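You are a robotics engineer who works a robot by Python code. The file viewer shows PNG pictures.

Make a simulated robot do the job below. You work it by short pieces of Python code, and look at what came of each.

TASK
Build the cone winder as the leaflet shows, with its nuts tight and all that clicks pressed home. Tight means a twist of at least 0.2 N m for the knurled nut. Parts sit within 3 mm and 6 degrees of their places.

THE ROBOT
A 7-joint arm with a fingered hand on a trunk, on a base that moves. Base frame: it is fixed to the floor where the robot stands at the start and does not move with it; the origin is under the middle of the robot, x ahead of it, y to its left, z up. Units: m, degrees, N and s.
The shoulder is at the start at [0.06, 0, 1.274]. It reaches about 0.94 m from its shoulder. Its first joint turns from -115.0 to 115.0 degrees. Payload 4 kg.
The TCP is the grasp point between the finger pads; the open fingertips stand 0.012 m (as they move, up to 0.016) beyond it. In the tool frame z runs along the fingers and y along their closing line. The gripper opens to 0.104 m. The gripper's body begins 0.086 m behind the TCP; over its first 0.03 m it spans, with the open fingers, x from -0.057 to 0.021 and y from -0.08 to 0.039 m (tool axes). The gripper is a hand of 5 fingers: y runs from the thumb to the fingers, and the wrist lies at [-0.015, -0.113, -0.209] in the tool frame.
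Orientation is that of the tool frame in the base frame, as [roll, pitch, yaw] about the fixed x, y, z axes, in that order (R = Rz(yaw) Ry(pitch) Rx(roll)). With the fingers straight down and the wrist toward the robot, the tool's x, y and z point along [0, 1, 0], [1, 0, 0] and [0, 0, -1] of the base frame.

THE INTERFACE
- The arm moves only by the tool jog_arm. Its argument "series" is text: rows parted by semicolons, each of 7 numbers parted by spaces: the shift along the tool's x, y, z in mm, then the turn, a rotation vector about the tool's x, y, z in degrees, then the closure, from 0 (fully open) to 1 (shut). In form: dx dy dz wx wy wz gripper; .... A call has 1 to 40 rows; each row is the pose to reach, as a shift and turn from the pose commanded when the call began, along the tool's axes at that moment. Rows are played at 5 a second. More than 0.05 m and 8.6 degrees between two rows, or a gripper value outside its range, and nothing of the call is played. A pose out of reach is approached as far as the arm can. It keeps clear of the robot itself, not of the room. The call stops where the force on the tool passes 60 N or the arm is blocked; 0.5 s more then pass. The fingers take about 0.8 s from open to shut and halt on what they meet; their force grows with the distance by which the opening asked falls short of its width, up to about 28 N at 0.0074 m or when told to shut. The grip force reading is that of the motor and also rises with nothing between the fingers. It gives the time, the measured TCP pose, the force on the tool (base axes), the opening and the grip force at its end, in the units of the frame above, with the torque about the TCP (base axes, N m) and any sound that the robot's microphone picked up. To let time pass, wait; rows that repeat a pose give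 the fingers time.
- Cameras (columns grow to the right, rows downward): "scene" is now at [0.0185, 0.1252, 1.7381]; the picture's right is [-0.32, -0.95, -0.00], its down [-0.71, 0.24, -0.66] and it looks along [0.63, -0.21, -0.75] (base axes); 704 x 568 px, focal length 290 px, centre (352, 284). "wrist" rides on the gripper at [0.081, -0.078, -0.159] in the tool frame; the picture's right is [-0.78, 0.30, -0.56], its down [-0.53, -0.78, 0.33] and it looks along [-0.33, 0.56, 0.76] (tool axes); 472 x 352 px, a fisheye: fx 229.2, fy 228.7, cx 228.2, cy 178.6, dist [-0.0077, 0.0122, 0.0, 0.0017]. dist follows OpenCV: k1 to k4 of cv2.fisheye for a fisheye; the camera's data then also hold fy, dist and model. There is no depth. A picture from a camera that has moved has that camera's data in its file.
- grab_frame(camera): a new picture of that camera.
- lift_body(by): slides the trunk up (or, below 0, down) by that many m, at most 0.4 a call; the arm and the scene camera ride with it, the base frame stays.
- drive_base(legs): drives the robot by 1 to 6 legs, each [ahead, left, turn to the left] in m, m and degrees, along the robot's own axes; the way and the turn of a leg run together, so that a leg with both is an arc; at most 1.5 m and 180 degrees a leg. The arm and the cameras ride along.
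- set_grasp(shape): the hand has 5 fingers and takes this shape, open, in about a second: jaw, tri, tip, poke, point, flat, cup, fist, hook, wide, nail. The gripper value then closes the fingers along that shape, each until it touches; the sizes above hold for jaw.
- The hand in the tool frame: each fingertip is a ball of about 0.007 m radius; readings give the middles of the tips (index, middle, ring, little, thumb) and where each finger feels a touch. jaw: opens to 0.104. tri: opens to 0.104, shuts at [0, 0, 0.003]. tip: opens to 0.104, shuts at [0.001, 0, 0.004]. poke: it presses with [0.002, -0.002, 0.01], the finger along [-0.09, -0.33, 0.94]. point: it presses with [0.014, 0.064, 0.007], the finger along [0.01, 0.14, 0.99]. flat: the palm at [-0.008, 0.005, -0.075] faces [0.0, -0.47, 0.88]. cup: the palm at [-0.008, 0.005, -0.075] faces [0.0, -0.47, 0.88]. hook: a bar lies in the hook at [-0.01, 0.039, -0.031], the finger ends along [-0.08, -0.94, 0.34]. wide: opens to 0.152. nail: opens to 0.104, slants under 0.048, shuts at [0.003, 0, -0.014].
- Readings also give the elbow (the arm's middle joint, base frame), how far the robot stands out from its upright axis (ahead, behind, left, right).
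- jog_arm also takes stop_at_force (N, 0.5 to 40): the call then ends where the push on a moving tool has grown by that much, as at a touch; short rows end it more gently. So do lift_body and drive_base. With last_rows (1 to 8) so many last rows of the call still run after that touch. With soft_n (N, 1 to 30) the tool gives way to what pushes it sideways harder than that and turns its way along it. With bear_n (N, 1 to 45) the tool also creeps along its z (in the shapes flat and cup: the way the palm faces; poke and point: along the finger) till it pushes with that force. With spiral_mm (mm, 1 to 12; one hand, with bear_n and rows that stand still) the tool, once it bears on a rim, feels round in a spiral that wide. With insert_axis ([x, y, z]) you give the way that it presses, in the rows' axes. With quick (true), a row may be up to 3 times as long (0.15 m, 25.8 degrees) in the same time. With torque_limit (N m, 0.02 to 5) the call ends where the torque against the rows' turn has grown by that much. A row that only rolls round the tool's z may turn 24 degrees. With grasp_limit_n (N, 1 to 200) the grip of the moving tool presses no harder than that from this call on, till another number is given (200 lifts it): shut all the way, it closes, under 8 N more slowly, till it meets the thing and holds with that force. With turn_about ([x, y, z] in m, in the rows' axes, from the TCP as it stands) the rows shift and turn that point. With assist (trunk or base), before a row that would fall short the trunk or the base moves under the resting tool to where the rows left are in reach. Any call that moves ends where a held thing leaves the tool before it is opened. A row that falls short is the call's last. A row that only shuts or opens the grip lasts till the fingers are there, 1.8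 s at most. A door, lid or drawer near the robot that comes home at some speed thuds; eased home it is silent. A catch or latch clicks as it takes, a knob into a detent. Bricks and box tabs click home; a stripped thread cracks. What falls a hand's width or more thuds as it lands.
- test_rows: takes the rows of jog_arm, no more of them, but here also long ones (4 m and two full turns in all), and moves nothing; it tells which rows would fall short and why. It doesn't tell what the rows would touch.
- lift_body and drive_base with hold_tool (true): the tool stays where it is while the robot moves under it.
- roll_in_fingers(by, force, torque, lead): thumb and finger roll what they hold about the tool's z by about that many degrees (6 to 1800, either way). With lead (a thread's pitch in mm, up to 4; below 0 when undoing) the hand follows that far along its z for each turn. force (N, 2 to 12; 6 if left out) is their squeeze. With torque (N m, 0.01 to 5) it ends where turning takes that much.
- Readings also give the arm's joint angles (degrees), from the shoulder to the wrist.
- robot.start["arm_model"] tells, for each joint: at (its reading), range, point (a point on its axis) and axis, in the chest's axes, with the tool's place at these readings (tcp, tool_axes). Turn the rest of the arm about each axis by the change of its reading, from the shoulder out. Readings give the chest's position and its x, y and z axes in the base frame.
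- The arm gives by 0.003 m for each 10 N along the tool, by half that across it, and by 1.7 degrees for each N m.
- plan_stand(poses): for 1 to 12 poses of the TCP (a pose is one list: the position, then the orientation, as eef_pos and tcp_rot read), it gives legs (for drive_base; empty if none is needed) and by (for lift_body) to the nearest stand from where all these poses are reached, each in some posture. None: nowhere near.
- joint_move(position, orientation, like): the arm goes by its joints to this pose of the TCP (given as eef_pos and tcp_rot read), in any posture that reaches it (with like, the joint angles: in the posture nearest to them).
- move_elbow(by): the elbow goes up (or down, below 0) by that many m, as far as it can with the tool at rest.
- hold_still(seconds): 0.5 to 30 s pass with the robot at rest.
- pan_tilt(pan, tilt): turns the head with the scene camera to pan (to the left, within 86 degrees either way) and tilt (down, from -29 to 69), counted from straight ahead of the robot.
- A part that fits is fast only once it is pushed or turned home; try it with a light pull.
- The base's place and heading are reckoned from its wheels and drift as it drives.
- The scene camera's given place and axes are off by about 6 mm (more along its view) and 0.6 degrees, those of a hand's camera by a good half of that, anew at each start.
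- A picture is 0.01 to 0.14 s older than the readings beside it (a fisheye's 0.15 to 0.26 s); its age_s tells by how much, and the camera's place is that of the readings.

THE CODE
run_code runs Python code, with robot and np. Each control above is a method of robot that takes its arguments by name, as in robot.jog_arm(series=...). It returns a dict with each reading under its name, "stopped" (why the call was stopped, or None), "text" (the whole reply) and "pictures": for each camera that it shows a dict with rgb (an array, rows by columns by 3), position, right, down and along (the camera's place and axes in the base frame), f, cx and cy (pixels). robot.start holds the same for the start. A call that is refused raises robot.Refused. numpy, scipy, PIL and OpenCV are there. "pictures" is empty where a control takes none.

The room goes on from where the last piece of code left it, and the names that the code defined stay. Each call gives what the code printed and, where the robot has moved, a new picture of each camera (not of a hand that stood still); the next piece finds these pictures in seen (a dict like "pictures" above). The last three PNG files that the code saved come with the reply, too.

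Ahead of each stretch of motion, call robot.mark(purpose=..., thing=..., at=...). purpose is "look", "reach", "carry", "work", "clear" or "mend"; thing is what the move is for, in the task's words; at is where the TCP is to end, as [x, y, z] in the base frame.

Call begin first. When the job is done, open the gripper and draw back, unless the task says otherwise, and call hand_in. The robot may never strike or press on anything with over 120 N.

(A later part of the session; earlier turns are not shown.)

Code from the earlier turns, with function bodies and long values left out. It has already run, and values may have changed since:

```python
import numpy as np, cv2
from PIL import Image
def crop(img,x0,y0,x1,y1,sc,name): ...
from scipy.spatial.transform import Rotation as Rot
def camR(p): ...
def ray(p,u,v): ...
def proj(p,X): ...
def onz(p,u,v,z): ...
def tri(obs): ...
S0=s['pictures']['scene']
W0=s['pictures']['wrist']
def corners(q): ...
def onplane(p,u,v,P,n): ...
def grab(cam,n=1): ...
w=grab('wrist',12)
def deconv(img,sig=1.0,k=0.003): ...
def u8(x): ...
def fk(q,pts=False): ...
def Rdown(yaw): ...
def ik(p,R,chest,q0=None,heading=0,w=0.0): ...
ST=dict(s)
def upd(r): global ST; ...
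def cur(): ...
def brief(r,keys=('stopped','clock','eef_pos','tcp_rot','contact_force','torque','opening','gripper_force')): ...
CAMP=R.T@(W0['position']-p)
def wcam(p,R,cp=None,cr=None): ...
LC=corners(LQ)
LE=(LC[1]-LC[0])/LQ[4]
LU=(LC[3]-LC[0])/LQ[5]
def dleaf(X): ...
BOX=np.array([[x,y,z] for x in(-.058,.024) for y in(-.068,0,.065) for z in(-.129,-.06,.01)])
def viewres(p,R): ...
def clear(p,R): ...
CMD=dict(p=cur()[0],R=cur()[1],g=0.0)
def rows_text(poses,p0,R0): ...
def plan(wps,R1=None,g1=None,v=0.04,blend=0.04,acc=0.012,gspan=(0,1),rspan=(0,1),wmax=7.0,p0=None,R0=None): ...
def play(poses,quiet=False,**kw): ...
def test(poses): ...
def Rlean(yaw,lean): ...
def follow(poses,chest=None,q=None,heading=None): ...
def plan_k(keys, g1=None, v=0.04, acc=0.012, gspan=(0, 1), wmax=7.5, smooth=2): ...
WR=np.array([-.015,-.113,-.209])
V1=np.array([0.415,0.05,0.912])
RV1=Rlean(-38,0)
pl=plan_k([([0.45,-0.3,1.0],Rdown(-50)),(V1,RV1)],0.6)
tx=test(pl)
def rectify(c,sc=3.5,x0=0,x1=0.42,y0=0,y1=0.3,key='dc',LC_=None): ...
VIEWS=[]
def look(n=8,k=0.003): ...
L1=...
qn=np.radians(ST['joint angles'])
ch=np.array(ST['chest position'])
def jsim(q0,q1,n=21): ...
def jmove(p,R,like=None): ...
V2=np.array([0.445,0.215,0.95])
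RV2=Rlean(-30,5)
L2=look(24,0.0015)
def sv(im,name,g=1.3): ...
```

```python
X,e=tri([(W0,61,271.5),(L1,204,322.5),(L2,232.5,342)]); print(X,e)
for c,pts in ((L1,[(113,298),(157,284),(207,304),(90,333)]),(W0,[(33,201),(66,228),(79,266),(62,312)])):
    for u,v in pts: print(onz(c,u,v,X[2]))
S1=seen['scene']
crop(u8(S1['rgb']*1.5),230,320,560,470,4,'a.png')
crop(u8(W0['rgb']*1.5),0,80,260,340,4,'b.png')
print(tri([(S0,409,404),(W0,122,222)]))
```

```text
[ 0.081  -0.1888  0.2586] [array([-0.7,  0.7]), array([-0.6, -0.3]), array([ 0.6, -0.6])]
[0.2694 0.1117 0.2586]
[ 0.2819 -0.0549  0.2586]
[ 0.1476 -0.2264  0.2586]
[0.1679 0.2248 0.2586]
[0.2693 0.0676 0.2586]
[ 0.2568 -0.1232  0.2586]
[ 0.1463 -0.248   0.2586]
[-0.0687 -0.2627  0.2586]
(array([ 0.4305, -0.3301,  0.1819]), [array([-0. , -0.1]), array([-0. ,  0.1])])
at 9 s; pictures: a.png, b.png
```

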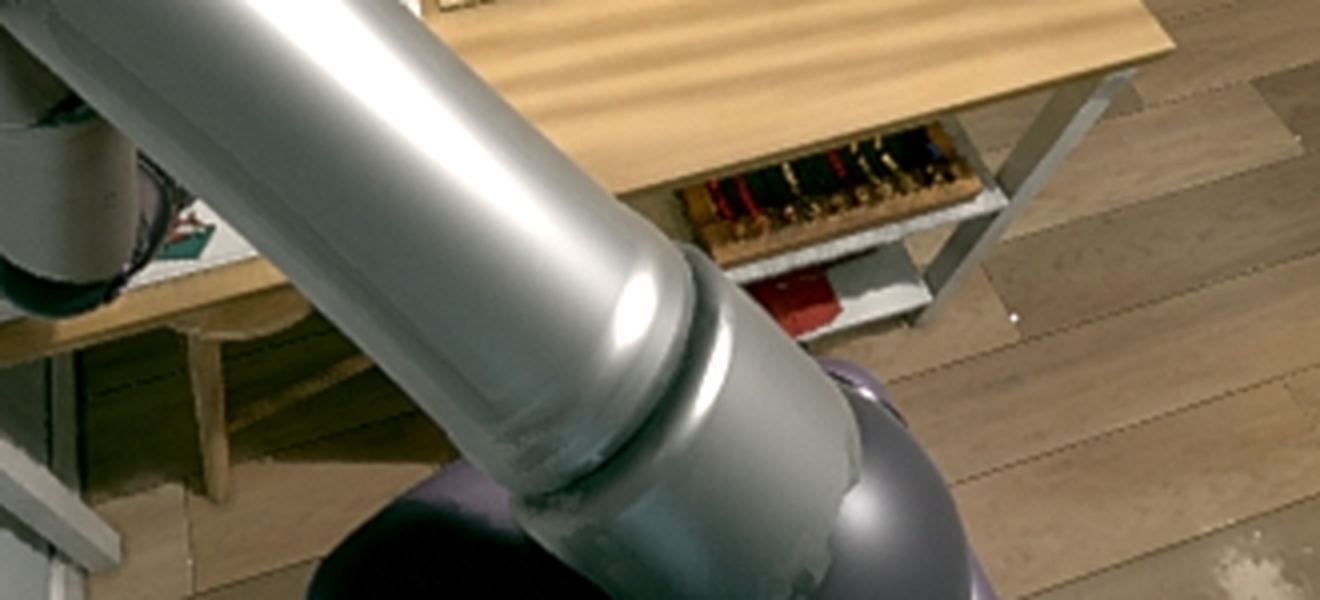

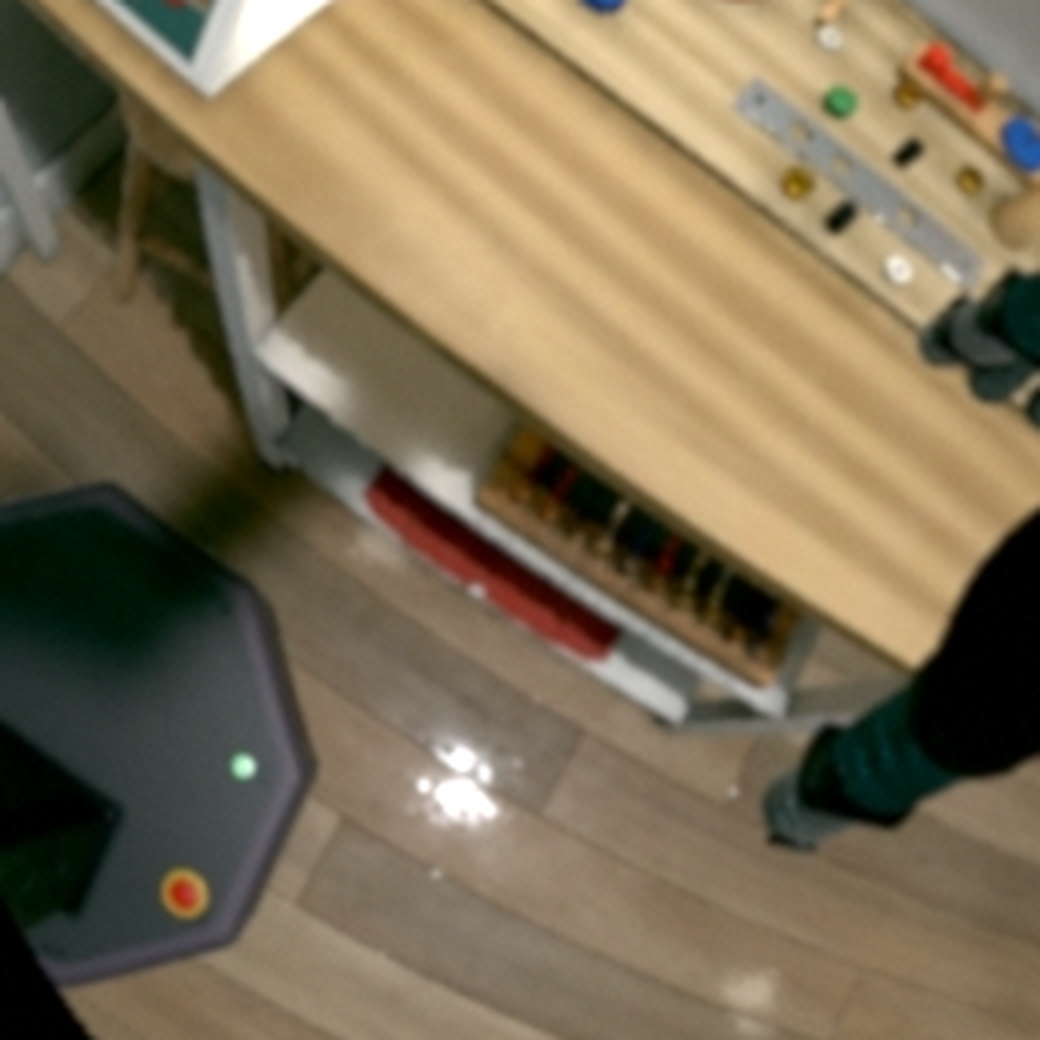

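```python
print('mid shelf R',tri([(S1,230+1005/4,320+197/4),(W0,784/4,80+703/4)]))
print('low shelf R',tri([(S1,230+930/4,320+300/4),(W0,684/4,80+712/4)]))
print('leg foot R',onz(S1,230+922/4,320+322/4,0),' leg foot mid',onz(W0,272/4,80+462/4,0),'stool',onz(S1,230+218/4,320+500/4,0))
print('mid shelf L',onz(W0,258/4,80+350/4,0.42))
print('bag', tri([(S1,230+835/4,320+312/4),(W0,605/4,80+655/4)]))
# forearm clearance over the leaflet for candidate stands
def arm_clear(P,p,R):
    d=min(dleaf(P[3]+(P[5]-P[3])*t)-0.045 for t in np.linspace(0,1,15)); return min(d,clear2(p,R))
def clear2(p,R):
    B=p+BOX@R.T; wr=p+R@WR; cm=p+R@CAMP
    return min(dleaf(B).min(),dleaf(wr)-.05,dleaf(cm)-.035)
for bx,by,bz in ((0.13,-0.03,1.15),(0.13,-0.03,1.2),(0.13,-0.06,1.15),(0.13,0.0,1.2)):
    chA=np.array([bx,by,bz]); print(chA)
    for p in ([0.87,0.235,0.80],[0.87,0.19,0.79],[0.79,0.27,0.79],[0.79,0.15,0.80],[0.82,-0.4,0.78],[0.786,-0.485,0.78],[0.736,-0.617,0.79],[0.88,-0.41,0.81]):
        az=np.degrees(np.arctan2(p[1]-chA[1],p[0]-chA[0]-0.06)); o=[]
        for dy in (-15,0,15,30):
            q,e,P=ik(p,Rdown(az+dy),chA,np.radians([-az,60,0,60,0,20,0])); o.append((dy,int(np.degrees(q[3])),round(e,3),round(arm_clear(P,np.array(p),Rdown(az+dy)),3)))
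        print('  ',p,round(az),[tuple(float(x) for x in t) for t in o])
```

```text
mid shelf R (array([ 0.3833, -0.6183,  0.4935]), [array([-0.2, -0.2]), array([-0.1,  0.3])])
low shelf R (array([ 0.395 , -0.6431,  0.1373]), [array([-0.5, -0.6]), array([-0.1,  0.7])])
leg foot R [ 0.3987 -0.6809  0.    ]  leg foot mid [0.43   0.0009 0.    ] stool [0.4986 0.3455 0.    ]
mid shelf L [ 0.4321 -0.0147  0.42  ]
bag (array([ 0.4221, -0.5186,  0.1201]), [array([0.1, 0.2]), array([ 0. , -0.2])])
[ 0.13 -0.03  1.15]
   [0.87, 0.235, 0.8] 21 [(-15.0, 50.0, 0.0, 0.02), (0.0, 50.0, 0.0, 0.035), (15.0, 47.0, 0.0, 0.041), (30.0, 39.0, 0.0, 0.036)]
   [0.87, 0.19, 0.79] 18 [(-15.0, 55.0, 0.0, 0.02), (0.0, 55.0, 0.0, 0.034), (15.0, 51.0, 0.0, 0.041), (30.0, 45.0, 0.0, 0.037)]
   [0.79, 0.27, 0.79] 27 [(-15.0, 68.0, 0.0, -0.019), (0.0, 68.0, 0.0, -0.002), (15.0, 66.0, 0.0, 0.015), (30.0, 60.0, 0.0, 0.024)]
   [0.79, 0.15, 0.8] 17 [(-15.0, 80.0, 0.0, -0.007), (0.0, 80.0, 0.0, 0.007), (15.0, 78.0, 0.0, 0.02), (30.0, 74.0, 0.0, 0.03)]
   [0.82, -0.4, 0.78] -30 [(-15.0, 48.0, 0.0, 0.188), (0.0, 48.0, 0.0, 0.238), (15.0, 44.0, 0.0, 0.278), (30.0, 36.0, 0.0, 0.299)]
   [0.786, -0.485, 0.78] -37 [(-15.0, 40.0, 0.0, 0.225), (0.0, 40.0, 0.0, 0.274), (15.0, 35.0, 0.0, 0.311), (30.0, 25.0, 0.0, 0.32)]
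   [0.736, -0.617, 0.79] -47 [(-15.0, 2.0, 0.06, 0.278), (0.0, 2.0, 0.061, 0.288), (15.0, 2.0, 0.117, 0.289), (30.0, 2.0, 0.193, 0.281)]
   [0.88, -0.41, 0.81] -29 [(-15.0, 21.0, 0.0, 0.179), (0.0, 21.0, 0.0, 0.211), (15.0, 11.0, 0.0, 0.224), (30.0, 2.0, 0.108, 0.199)]
[ 0.13 -0.03  1.2 ]
   [0.87, 0.235, 0.8] 21 [(-15.0, 45.0, 0.0, 0.024), (0.0, 45.0, 0.0, 0.039), (15.0, 41.0, 0.0, 0.045), (30.0, 33.0, 0.0, 0.039)]
   [0.87, 0.19, 0.79] 18 [(-15.0, 50.0, 0.0, 0.024), (0.0, 50.0, 0.0, 0.039), (15.0, 46.0, 0.0, 0.045), (30.0, 39.0, 0.0, 0.04)]
   [0.79, 0.27, 0.79] 27 [(-15.0, 64.0, 0.0, -0.017), (0.0, 64.0, 0.0, 0.002), (15.0, 61.0, 0.0, 0.019), (30.0, 56.0, 0.0, 0.028)]
   [0.79, 0.15, 0.8] 17 [(-15.0, 77.0, 0.0, -0.003), (0.0, 77.0, 0.0, 0.011), (15.0, 74.0, 0.0, 0.025), (30.0, 70.0, 0.0, 0.034)]
   [0.82, -0.4, 0.78] -30 [(-15.0, 42.0, 0.0, 0.191), (0.0, 42.0, 0.0, 0.24), (15.0, 38.0, 0.0, 0.278), (30.0, 28.0, 0.0, 0.292)]
   [0.786, -0.485, 0.78] -37 [(-15.0, 32.0, 0.0, 0.228), (0.0, 32.0, 0.0, 0.275), (15.0, 27.0, 0.0, 0.306), (30.0, 11.0, 0.0, 0.296)]
   [0.736, -0.617, 0.79] -47 [(-15.0, 2.0, 0.139, 0.282), (0.0, 2.0, 0.14, 0.285), (15.0, 2.0, 0.178, 0.282), (30.0, 2.0, 0.24, 0.275)]
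   [0.88, -0.41, 0.81] -29 [(-15.0, 6.0, 0.0, 0.182), (0.0, 6.0, 0.0, 0.203), (15.0, 2.0, 0.077, 0.202), (30.0, 2.0, 0.165, 0.193)]
[ 0.13 -0.06  1.15]
   [0.87, 0.235, 0.8] 23 [(-15.0, 46.0, 0.0, 0.016), (0.0, 46.0, 0.0, 0.031), (15.0, 42.0, 0.0, 0.037), (30.0, 34.0, 0.0, 0.029)]
   [0.87, 0.19, 0.79] 20 [(-15.0, 51.0, 0.0, 0.017), (0.0, 51.0, 0.0, 0.032), (15.0, 48.0, 0.0, 0.039), (30.0, 41.0, 0.0, 0.033)]
   [0.79, 0.27, 0.79] 29 [(-15.0, 64.0, 0.0, -0.019), (0.0, 64.0, 0.0, -0.003), (15.0, 61.0, 0.0, 0.014), (30.0, 56.0, 0.0, 0.024)]
   [0.79, 0.15, 0.8] 19 [(-15.0, 78.0, 0.0, -0.007), (0.0, 78.0, 0.0, 0.008), (15.0, 76.0, 0.0, 0.022), (30.0, 71.0, 0.0, 0.032)]
   [0.82, -0.4, 0.78] -28 [(-15.0, 53.0, 0.0, 0.202), (0.0, 53.0, 0.0, 0.254), (15.0, 50.0, 0.0, 0.297), (30.0, 43.0, 0.0, 0.323)]
   [0.786, -0.485, 0.78] -35 [(-15.0, 47.0, 0.0, 0.242), (0.0, 47.0, 0.0, 0.295), (15.0, 44.0, 0.0, 0.337), (30.0, 36.0, 0.0, 0.356)]
   [0.736, -0.617, 0.79] -46 [(-15.0, 24.0, 0.0, 0.295), (0.0, 24.0, 0.0, 0.331), (15.0, 16.0, 0.0, 0.35), (30.0, 2.0, 0.088, 0.32)]
   [0.88, -0.41, 0.81] -27 [(-15.0, 31.0, 0.0, 0.197), (0.0, 31.0, 0.0, 0.236), (15.0, 25.0, 0.0, 0.263), (30.0, 4.0, 0.0, 0.243)]
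[0.13 0.   1.2 ]
   [0.87, 0.235, 0.8] 19 [(-15.0, 49.0, 0.0, 0.028), (0.0, 49.0, 0.0, 0.042), (15.0, 45.0, 0.0, 0.049), (30.0, 38.0, 0.0, 0.044)]
   [0.87, 0.19, 0.79] 16 [(-15.0, 53.0, 0.0, 0.027), (0.0, 53.0, 0.0, 0.041), (15.0, 49.0, 0.0, 0.047), (30.0, 43.0, 0.0, 0.042)]
   [0.79, 0.27, 0.79] 24 [(-15.0, 67.0, 0.0, -0.016), (0.0, 67.0, 0.0, 0.003), (15.0, 65.0, 0.0, 0.018), (30.0, 60.0, 0.0, 0.029)]
   [0.79, 0.15, 0.8] 14 [(-15.0, 78.0, 0.0, -0.003), (0.0, 78.0, 0.0, 0.01), (15.0, 76.0, 0.0, 0.023), (30.0, 72.0, 0.0, 0.032)]
   [0.82, -0.4, 0.78] -32 [(-15.0, 34.0, 0.0, 0.176), (0.0, 34.0, 0.0, 0.221), (15.0, 29.0, 0.0, 0.253), (30.0, 16.0, 0.0, 0.253)]
   [0.786, -0.485, 0.78] -39 [(-15.0, 20.0, 0.0, 0.211), (0.0, 20.0, 0.0, 0.247), (15.0, 9.0, 0.0, 0.258), (30.0, 2.0, 0.114, 0.23)]
   [0.736, -0.617, 0.79] -48 [(-15.0, 2.0, 0.23, 0.262), (0.0, 2.0, 0.23, 0.259), (15.0, 2.0, 0.26, 0.254), (30.0, 2.0, 0.312, 0.247)]
   [0.88, -0.41, 0.81] -31 [(-15.0, 2.0, 0.119, 0.169), (0.0, 2.0, 0.12, 0.175), (15.0, 2.0, 0.158, 0.174), (30.0, 2.0, 0.224, 0.167)]
at 9 s; pictures: none, as the robot has not moved
```

```python
pl=plan_k([([0.44,0.0,1.0],Rdown(-28)),([0.53,-0.25,1.04],Rdown(-25))])
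tx=test(pl); print(tx, min(clear(p,R) for p,R,g in pl))
if 'every row' in tx:
    robot.mark(purpose='reach',thing='white washer',at=[0.635,-0.32,0.94])
    r=play(pl); print(r['joint angles'],r['elbow'])
    r=upd(robot.drive_base(legs=[[0.121,-0.036,-3.5]])); brief(r); print(r['robot x, y, heading'])
    if not r['stopped']:
        r=upd(robot.lift_body(by=-0.10)); print(r['text'])
    CMD['p'],CMD['R']=cur()
    A1=look(8)
    sv(np.array(Image.fromarray(u8(A1['dc'])).resize((1416,1056),Image.LANCZOS)),'a.png')
```

```text
every row is in reach
fingertips at the last pose, as now bent (base frame): [[0.556, -0.261, 1.054], [0.523, -0.256, 1.087], [0.513, -0.27, 1.095], [0.507, -0.28, 1.102], [0.506, -0.236, 1.055]] 0.03188948177594146
{'stopped': None, 'clock': 13.0, 'eef_pos': [0.5305, -0.248, 1.0393], 'tcp_rot': [-180.0, 0.1, 64.7], 'contact_force': [0.2, 0.2, 0.4], 'torque': [0.01, 0.05, -0.05], 'opening': 0.0418, 'gripper_force': 0.0}
[36.2, 40.4, 6.8, 106.4, 1.4, -3.5, -8.6] [0.2422, -0.1356, 1.5424]
{'stopped': None, 'clock': 14.7, 'eef_pos': [0.6353, -0.3192, 1.0399], 'tcp_rot': [-180.0, 0.1, 61.2], 'contact_force': [0.2, 0.3, -1.2], 'torque': [-0.01, 0.0, 0.02], 'opening': 0.0418, 'gripper_force': 0.1}
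[0.1185, -0.0379, -3.5]
clock: 16.4
eef_pos: [0.6331, -0.3207, 0.9401]
tcp_rot: [179.9, 0.0, 61.2]
contact_force: [0.3, 0.2, -0.1]
torque: [0.03, 0.0, 0.01]
opening: 0.0418
gripper_force: 0.1
shape: nail
fingertips: [[0.0003, 0.0279, -0.014], [-0.0091, -0.0039, -0.0474], [-0.0253, -0.0071, -0.0546], [-0.037, -0.0081, -0.0619], [0.0017, -0.0278, -0.0151]]
joint angles: [36.1, 40.4, 6.7, 106.3, 0.9, -3.4, -8.1]
elbow: [0.3563, -0.1888, 1.4437]
trunk travel left (down, up): [-0.754, 0.236]
robot x, y, heading: [0.1187, -0.038, -3.5]
stands out: [0.596, 0.276, 0.276, 0.315]
chest position: [0.1184, -0.0406, 1.1745]
chest axes: [[0.9981, -0.0608, -0.0014], [0.0608, 0.9982, 0.0002], [0.0013, -0.0003, 1.0]]
head pan, tilt: [-18.8, 48.5]
at 16 s; pictures: scene, wrist, a.png
```

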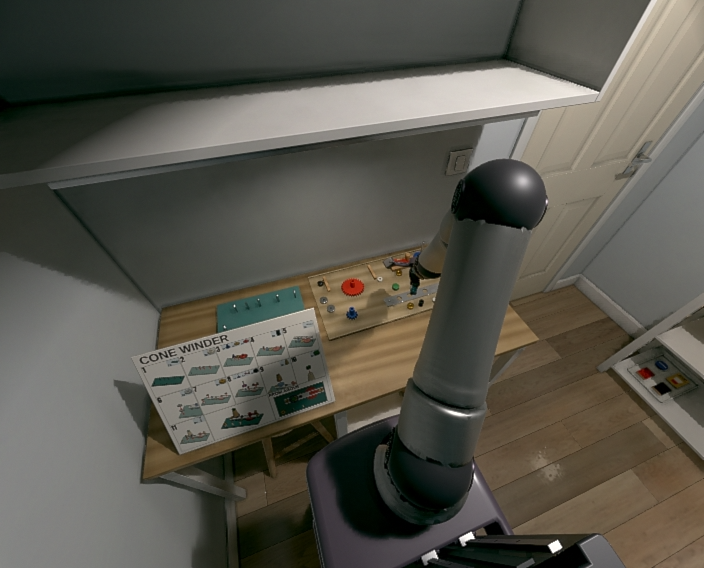

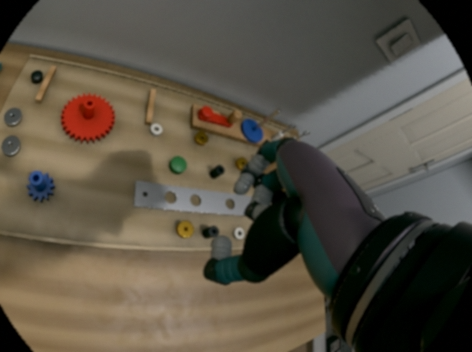

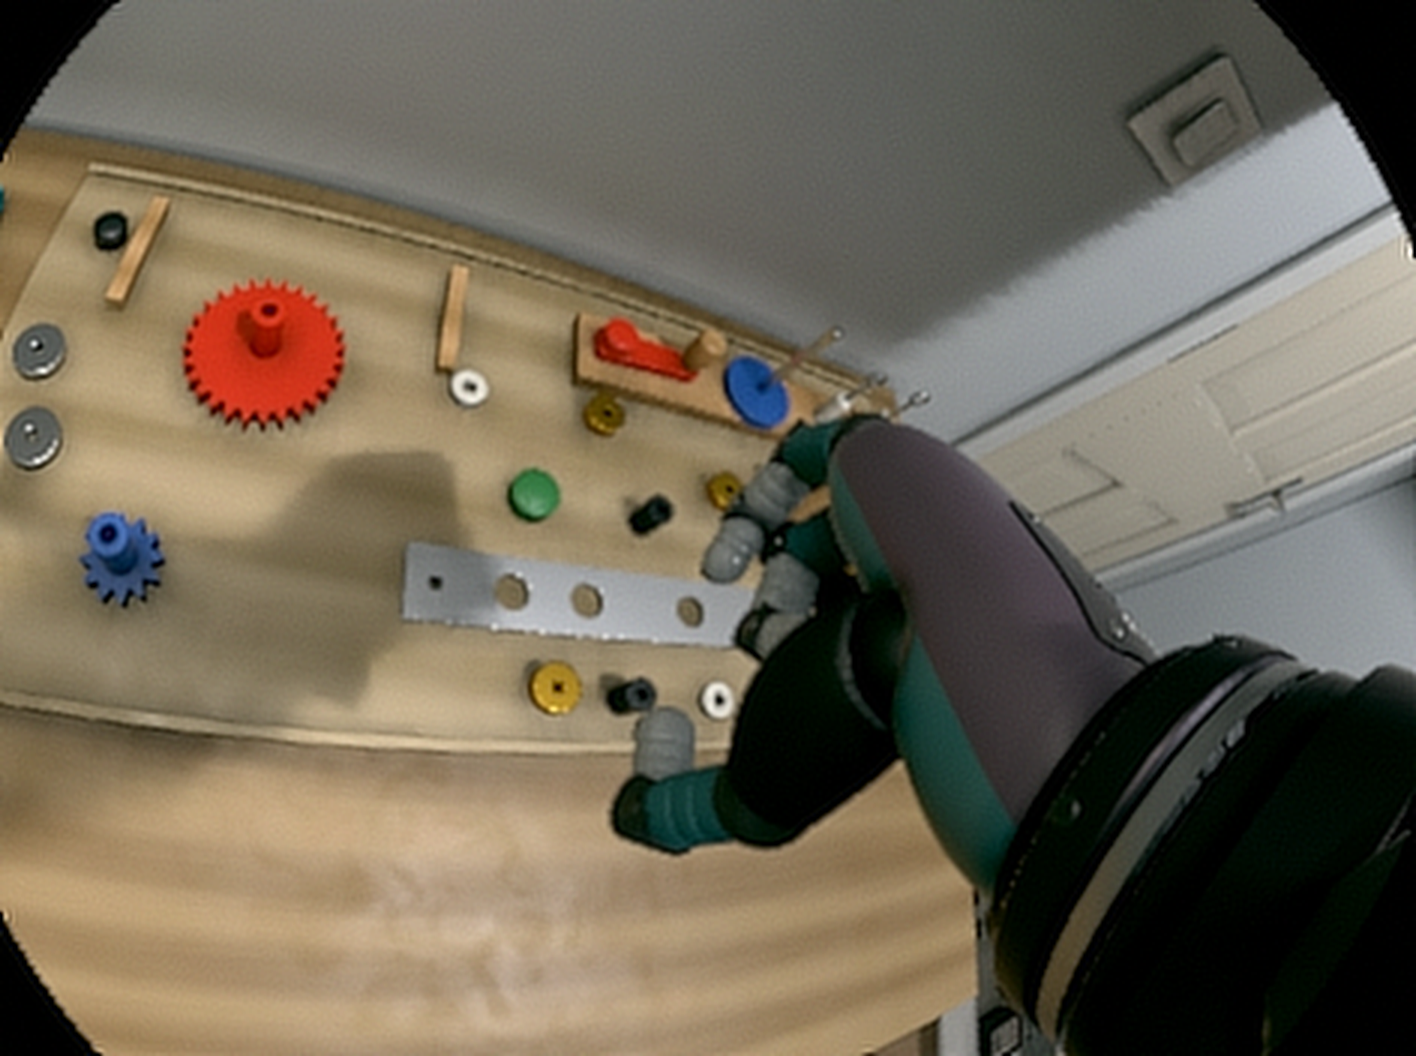

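```python
def zoom(c,x0,y0,x1,y1,sc,name,pts=(),circles=(),g=1.3,key='dc',grid=True,gamma=1.0):
    im=np.clip(c[key].astype(np.float32)*g,0,255); im=255*(im/255)**gamma
    M=np.array([[sc,0,-x0*sc],[0,sc,-y0*sc]],float)   # pixel centre (u,v) -> ((u-x0)*sc,(v-y0)*sc)
    o=u8(cv2.warpAffine(im,M,(int((x1-x0)*sc),int((y1-y0)*sc)),flags=cv2.INTER_LANCZOS4)).copy()
    def P(uv): return ((np.asarray(uv)-[x0,y0])*sc*16).round().astype(np.int32)
    for X in pts:
        q=P(proj(c,X)); cv2.circle(o,(int(q[0]),int(q[1])),40,(255,0,255),-1,cv2.LINE_AA,4)
    for C in circles:
        cv2.polylines(o,[P(proj(c,C))],True,(0,255,255),1,cv2.LINE_AA,4)
    if grid:
        st=10 if x1-x0<150 else 20
        for u in range(int(np.ceil(x0/st))*st,int(x1),st): cv2.line(o,(int((u-x0)*sc),0),(int((u-x0)*sc),8),(255,255,0),1); cv2.putText(o,str(u),(int((u-x0)*sc)-12,22),0,0.45,(255,255,0),1)
        for v in range(int(np.ceil(y0/st))*st,int(y1),st): cv2.line(o,(0,int((v-y0)*sc)),(8,int((v-y0)*sc)),(255,255,0),1); cv2.putText(o,str(v),(10,int((v-y0)*sc)+5),0,0.45,(255,255,0),1)
    if name: Image.fromarray(o).save(name)
    return o
def circ(X,r,n=np.array([0,0,1.]),N=48):
    n=n/np.linalg.norm(n); a=np.cross(n,[1,0.01,0.02]); a/=np.linalg.norm(a); b=np.cross(n,a); t=np.linspace(0,2*np.pi,N,endpoint=False)[:,None]
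    return np.asarray(X)+r*(np.cos(t)*a+np.sin(t)*b)
p,R=cur(); tips=p+np.array(ST['fingertips'])@R.T
zoom(A1,190,130,300,295,7,'a.png',pts=tips,circles=[circ(t,0.007,t-A1['position']) for t in tips[[0,4]]],gamma=0.7)
zoom(A1,140,80,320,180,8,'b.png')
obs=dict(red=((89.5,103),(183.3,65.5)),ww1=((156,128.7),(207,88.7)),ww2=((238.7,233),(224.7,147)),green=((177.7,164),(210,105)),n3=((185.3,228.7),(199,125.5)),sw1=((12,114.5),(149.5,52.5)),sw2=((10,143),(144.5,60)),blue=((35.7,177),(153.7,70.7)),hole=((145,194),(190,104.7)))
for k,(a,b) in obs.items(): print(k,tri([(A1,*a),(W0,*b)]))
```

```text
red (array([ 0.8292, -0.19  ,  0.801 ]), [array([-0., -0.]), array([-0., -0.])])
ww1 (array([ 0.8055, -0.3043,  0.7977]), [array([ 0.4, -0.2]), array([-0.2, -0. ])])
ww2 (array([ 0.6394, -0.4482,  0.7924]), [array([ 1. , -0.5]), array([-0.6,  0.1])])
green (array([ 0.7501, -0.3432,  0.7945]), [array([ 0.7, -0.3]), array([-0.4, -0. ])])
n3 (array([ 0.6476, -0.3483,  0.7954]), [array([ 0.1, -0.1]), array([-0.1, -0. ])])
sw1 (array([ 0.7973, -0.0687,  0.7902]), [array([0.2, 0.1]), array([-0.1, -0.1])])
sw2 (array([ 0.7517, -0.0799,  0.7898]), [array([-0.1, -0. ]), array([0., 0.])])
blue (array([ 0.6954, -0.1404,  0.8253]), [array([0.1, 0. ]), array([-0., -0.])])
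hole (array([ 0.6967, -0.2901,  0.7947]), [array([ 0.6, -0.2]), array([-0.3, -0.1])])
at 16 s; pictures: a.png, b.png
```

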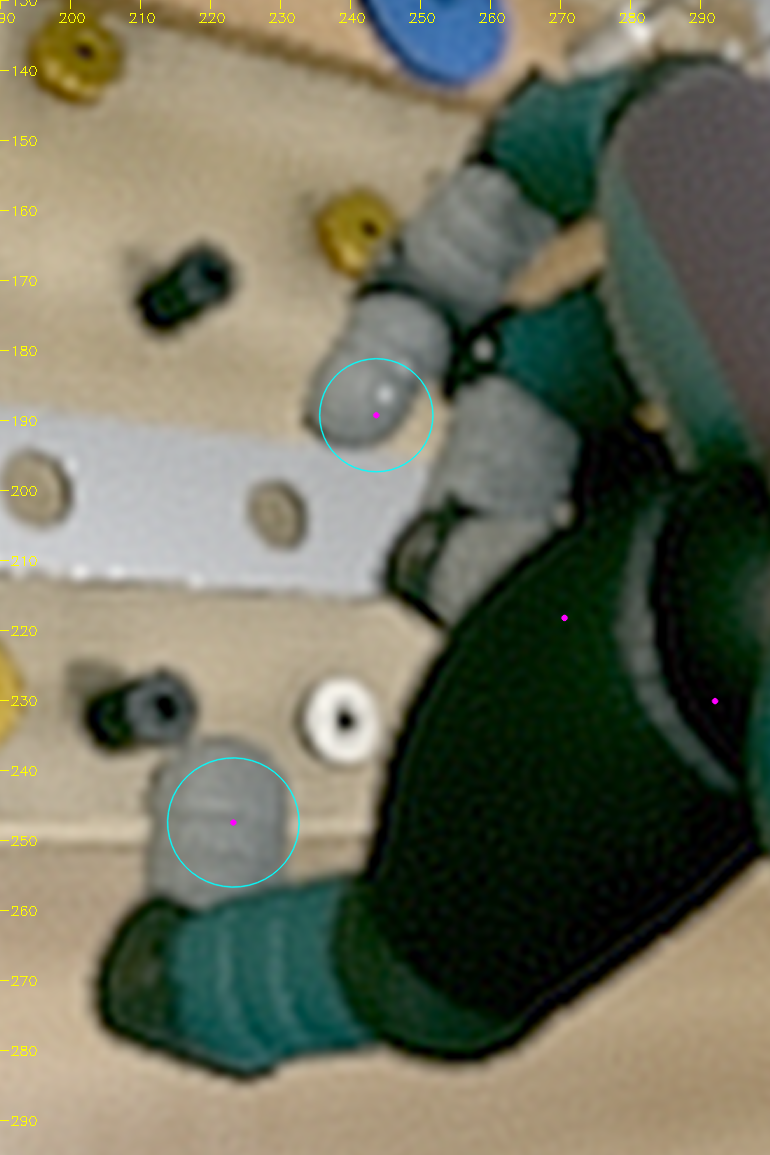

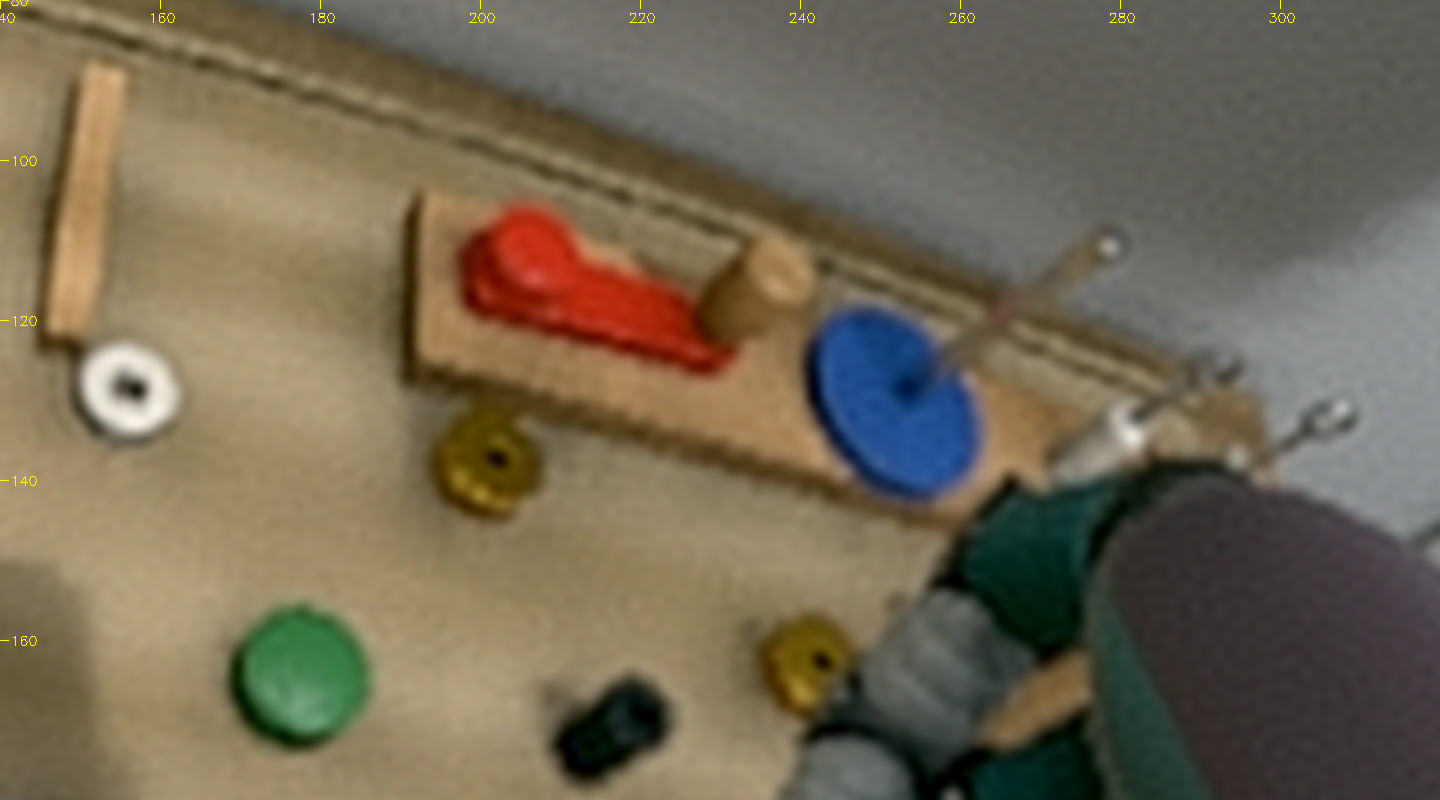

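```python
def topview(c,x0,x1,y0,y1,z,sc,name=None,g=1.3,key='dc',pts=(),circles=(),step=0.02,gamma=1.0):
    # picture: up = +x, left = +y ; sc px per mm
    xs=x1-np.arange(int((x1-x0)*1000*sc))/1000/sc; ys=y1-np.arange(int((y1-y0)*1000*sc))/1000/sc
    X=np.stack(np.broadcast_arrays(xs[:,None],ys[None,:],z),-1); uv=proj(c,X).astype(np.float32)
    o=np.clip(cv2.remap(c[key].astype(np.float32),uv[...,0],uv[...,1],cv2.INTER_LANCZOS4)*g,0,255); o=u8(255*(o/255)**gamma).copy()
    P=lambda X:(np.stack([(y1-X[...,1]),(x1-X[...,0])],-1)*1000*sc*16).round().astype(np.int32)
    for X in pts:
        q=P(np.array(X)); cv2.circle(o,(int(q[0]),int(q[1])),32,(255,0,255),-1,cv2.LINE_AA,4)
    for C in circles: cv2.polylines(o,[P(C)],True,(0,255,255),1,cv2.LINE_AA,4)
    if step:
        for y in np.arange(np.ceil(y0/step),y1/step)*step:
            u=int((y1-y)*1000*sc); cv2.line(o,(u,0),(u,8),(255,255,0),1); cv2.putText(o,'%d'%round(y*1000),(u-16,22),0,0.42,(255,255,0),1)
        for x in np.arange(np.ceil(x0/step),x1/step)*step:
            v=int((x1-x)*1000*sc); cv2.line(o,(0,v),(8,v),(255,255,0),1); cv2.putText(o,'%d'%round(x*1000),(10,v+5),0,0.42,(255,255,0),1)
    if name: Image.fromarray(o).save(name)
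    return o
topview(A1,0.58,0.95,-0.68,0.0,0.789,2.3,'a.png');
W0['dc']=deconv(w['avg'],1.0,0.004)
topview(W0,0.58,0.95,-0.68,0.0,0.789,2.3,'b.png');
```

```text
at 16 s; pictures: a.png, b.png
```

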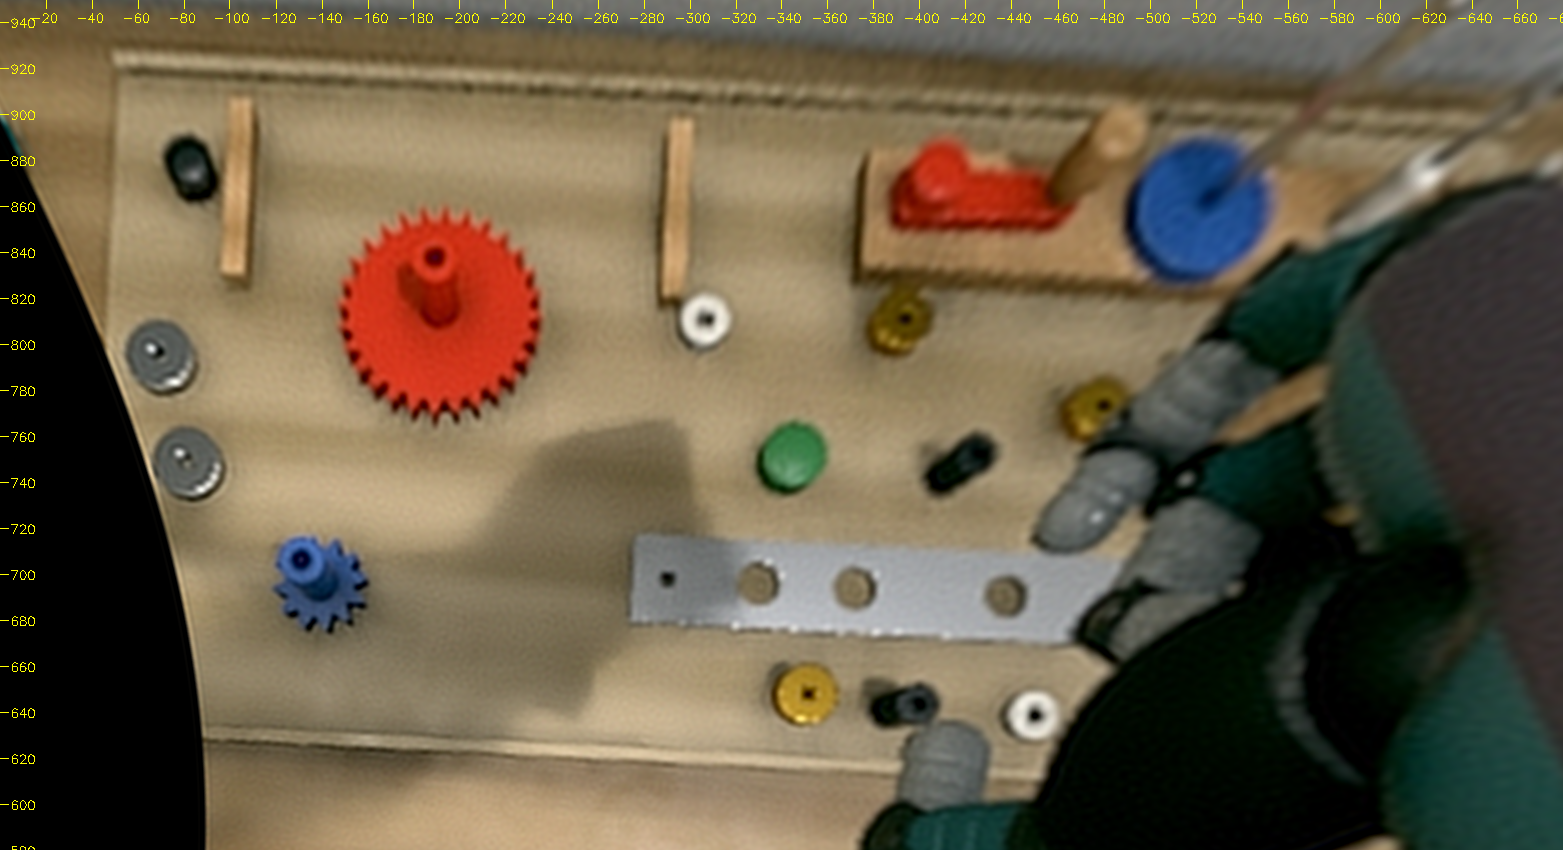

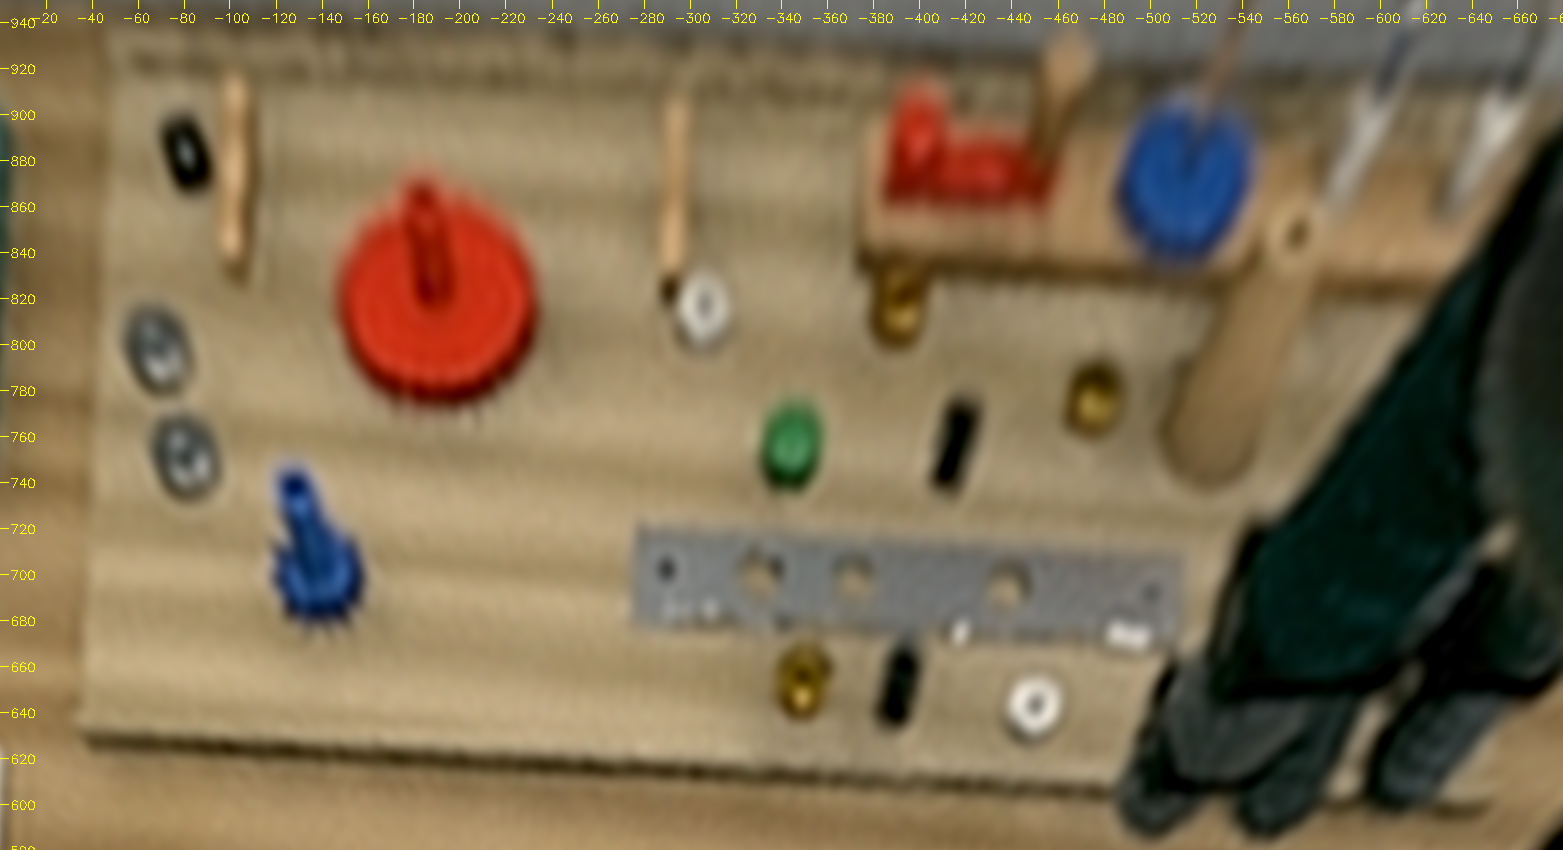

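```python
def G(op): return 1-op/0.1045
robot.mark(purpose='reach',thing='white washer',at=[0.66,-0.538,0.78])
pl=plan([[0.655,-0.50,0.90],[0.66,-0.538,0.84]],Rdown(-45),G(0.032),blend=0.06)
r=play(pl); print(r['joint angles'],r['fingertips'])
A2=look(8)
def full(c,name,g=1.3): sv(np.array(Image.fromarray(u8(c['dc'])).resize((1416,1056),Image.LANCZOS)),name,g)
full(A2,'a.png'); topview(A2,0.58,0.95,-0.70,-0.2,0.789,2.8,'b.png');
```

```text
{'stopped': None, 'clock': 18.7, 'eef_pos': [0.6599, -0.5389, 0.839], 'tcp_rot': [-179.9, 0.1, 45.0], 'contact_force': [0.2, -0.4, 0.5], 'torque': [-0.01, 0.01, 0.0], 'opening': 0.0324, 'gripper_force': 0.1}
[45.1, 69.7, 2.0, 65.1, 1.9, 8.3, -5.4] [[0.0016, 0.0229, -0.0136], [-0.0091, -0.0039, -0.0474], [-0.0253, -0.0071, -0.0546], [-0.0354, -0.0085, -0.0621], [0.0018, -0.0241, -0.015]]
at 19 s; pictures: scene, wrist, a.png, b.png
```

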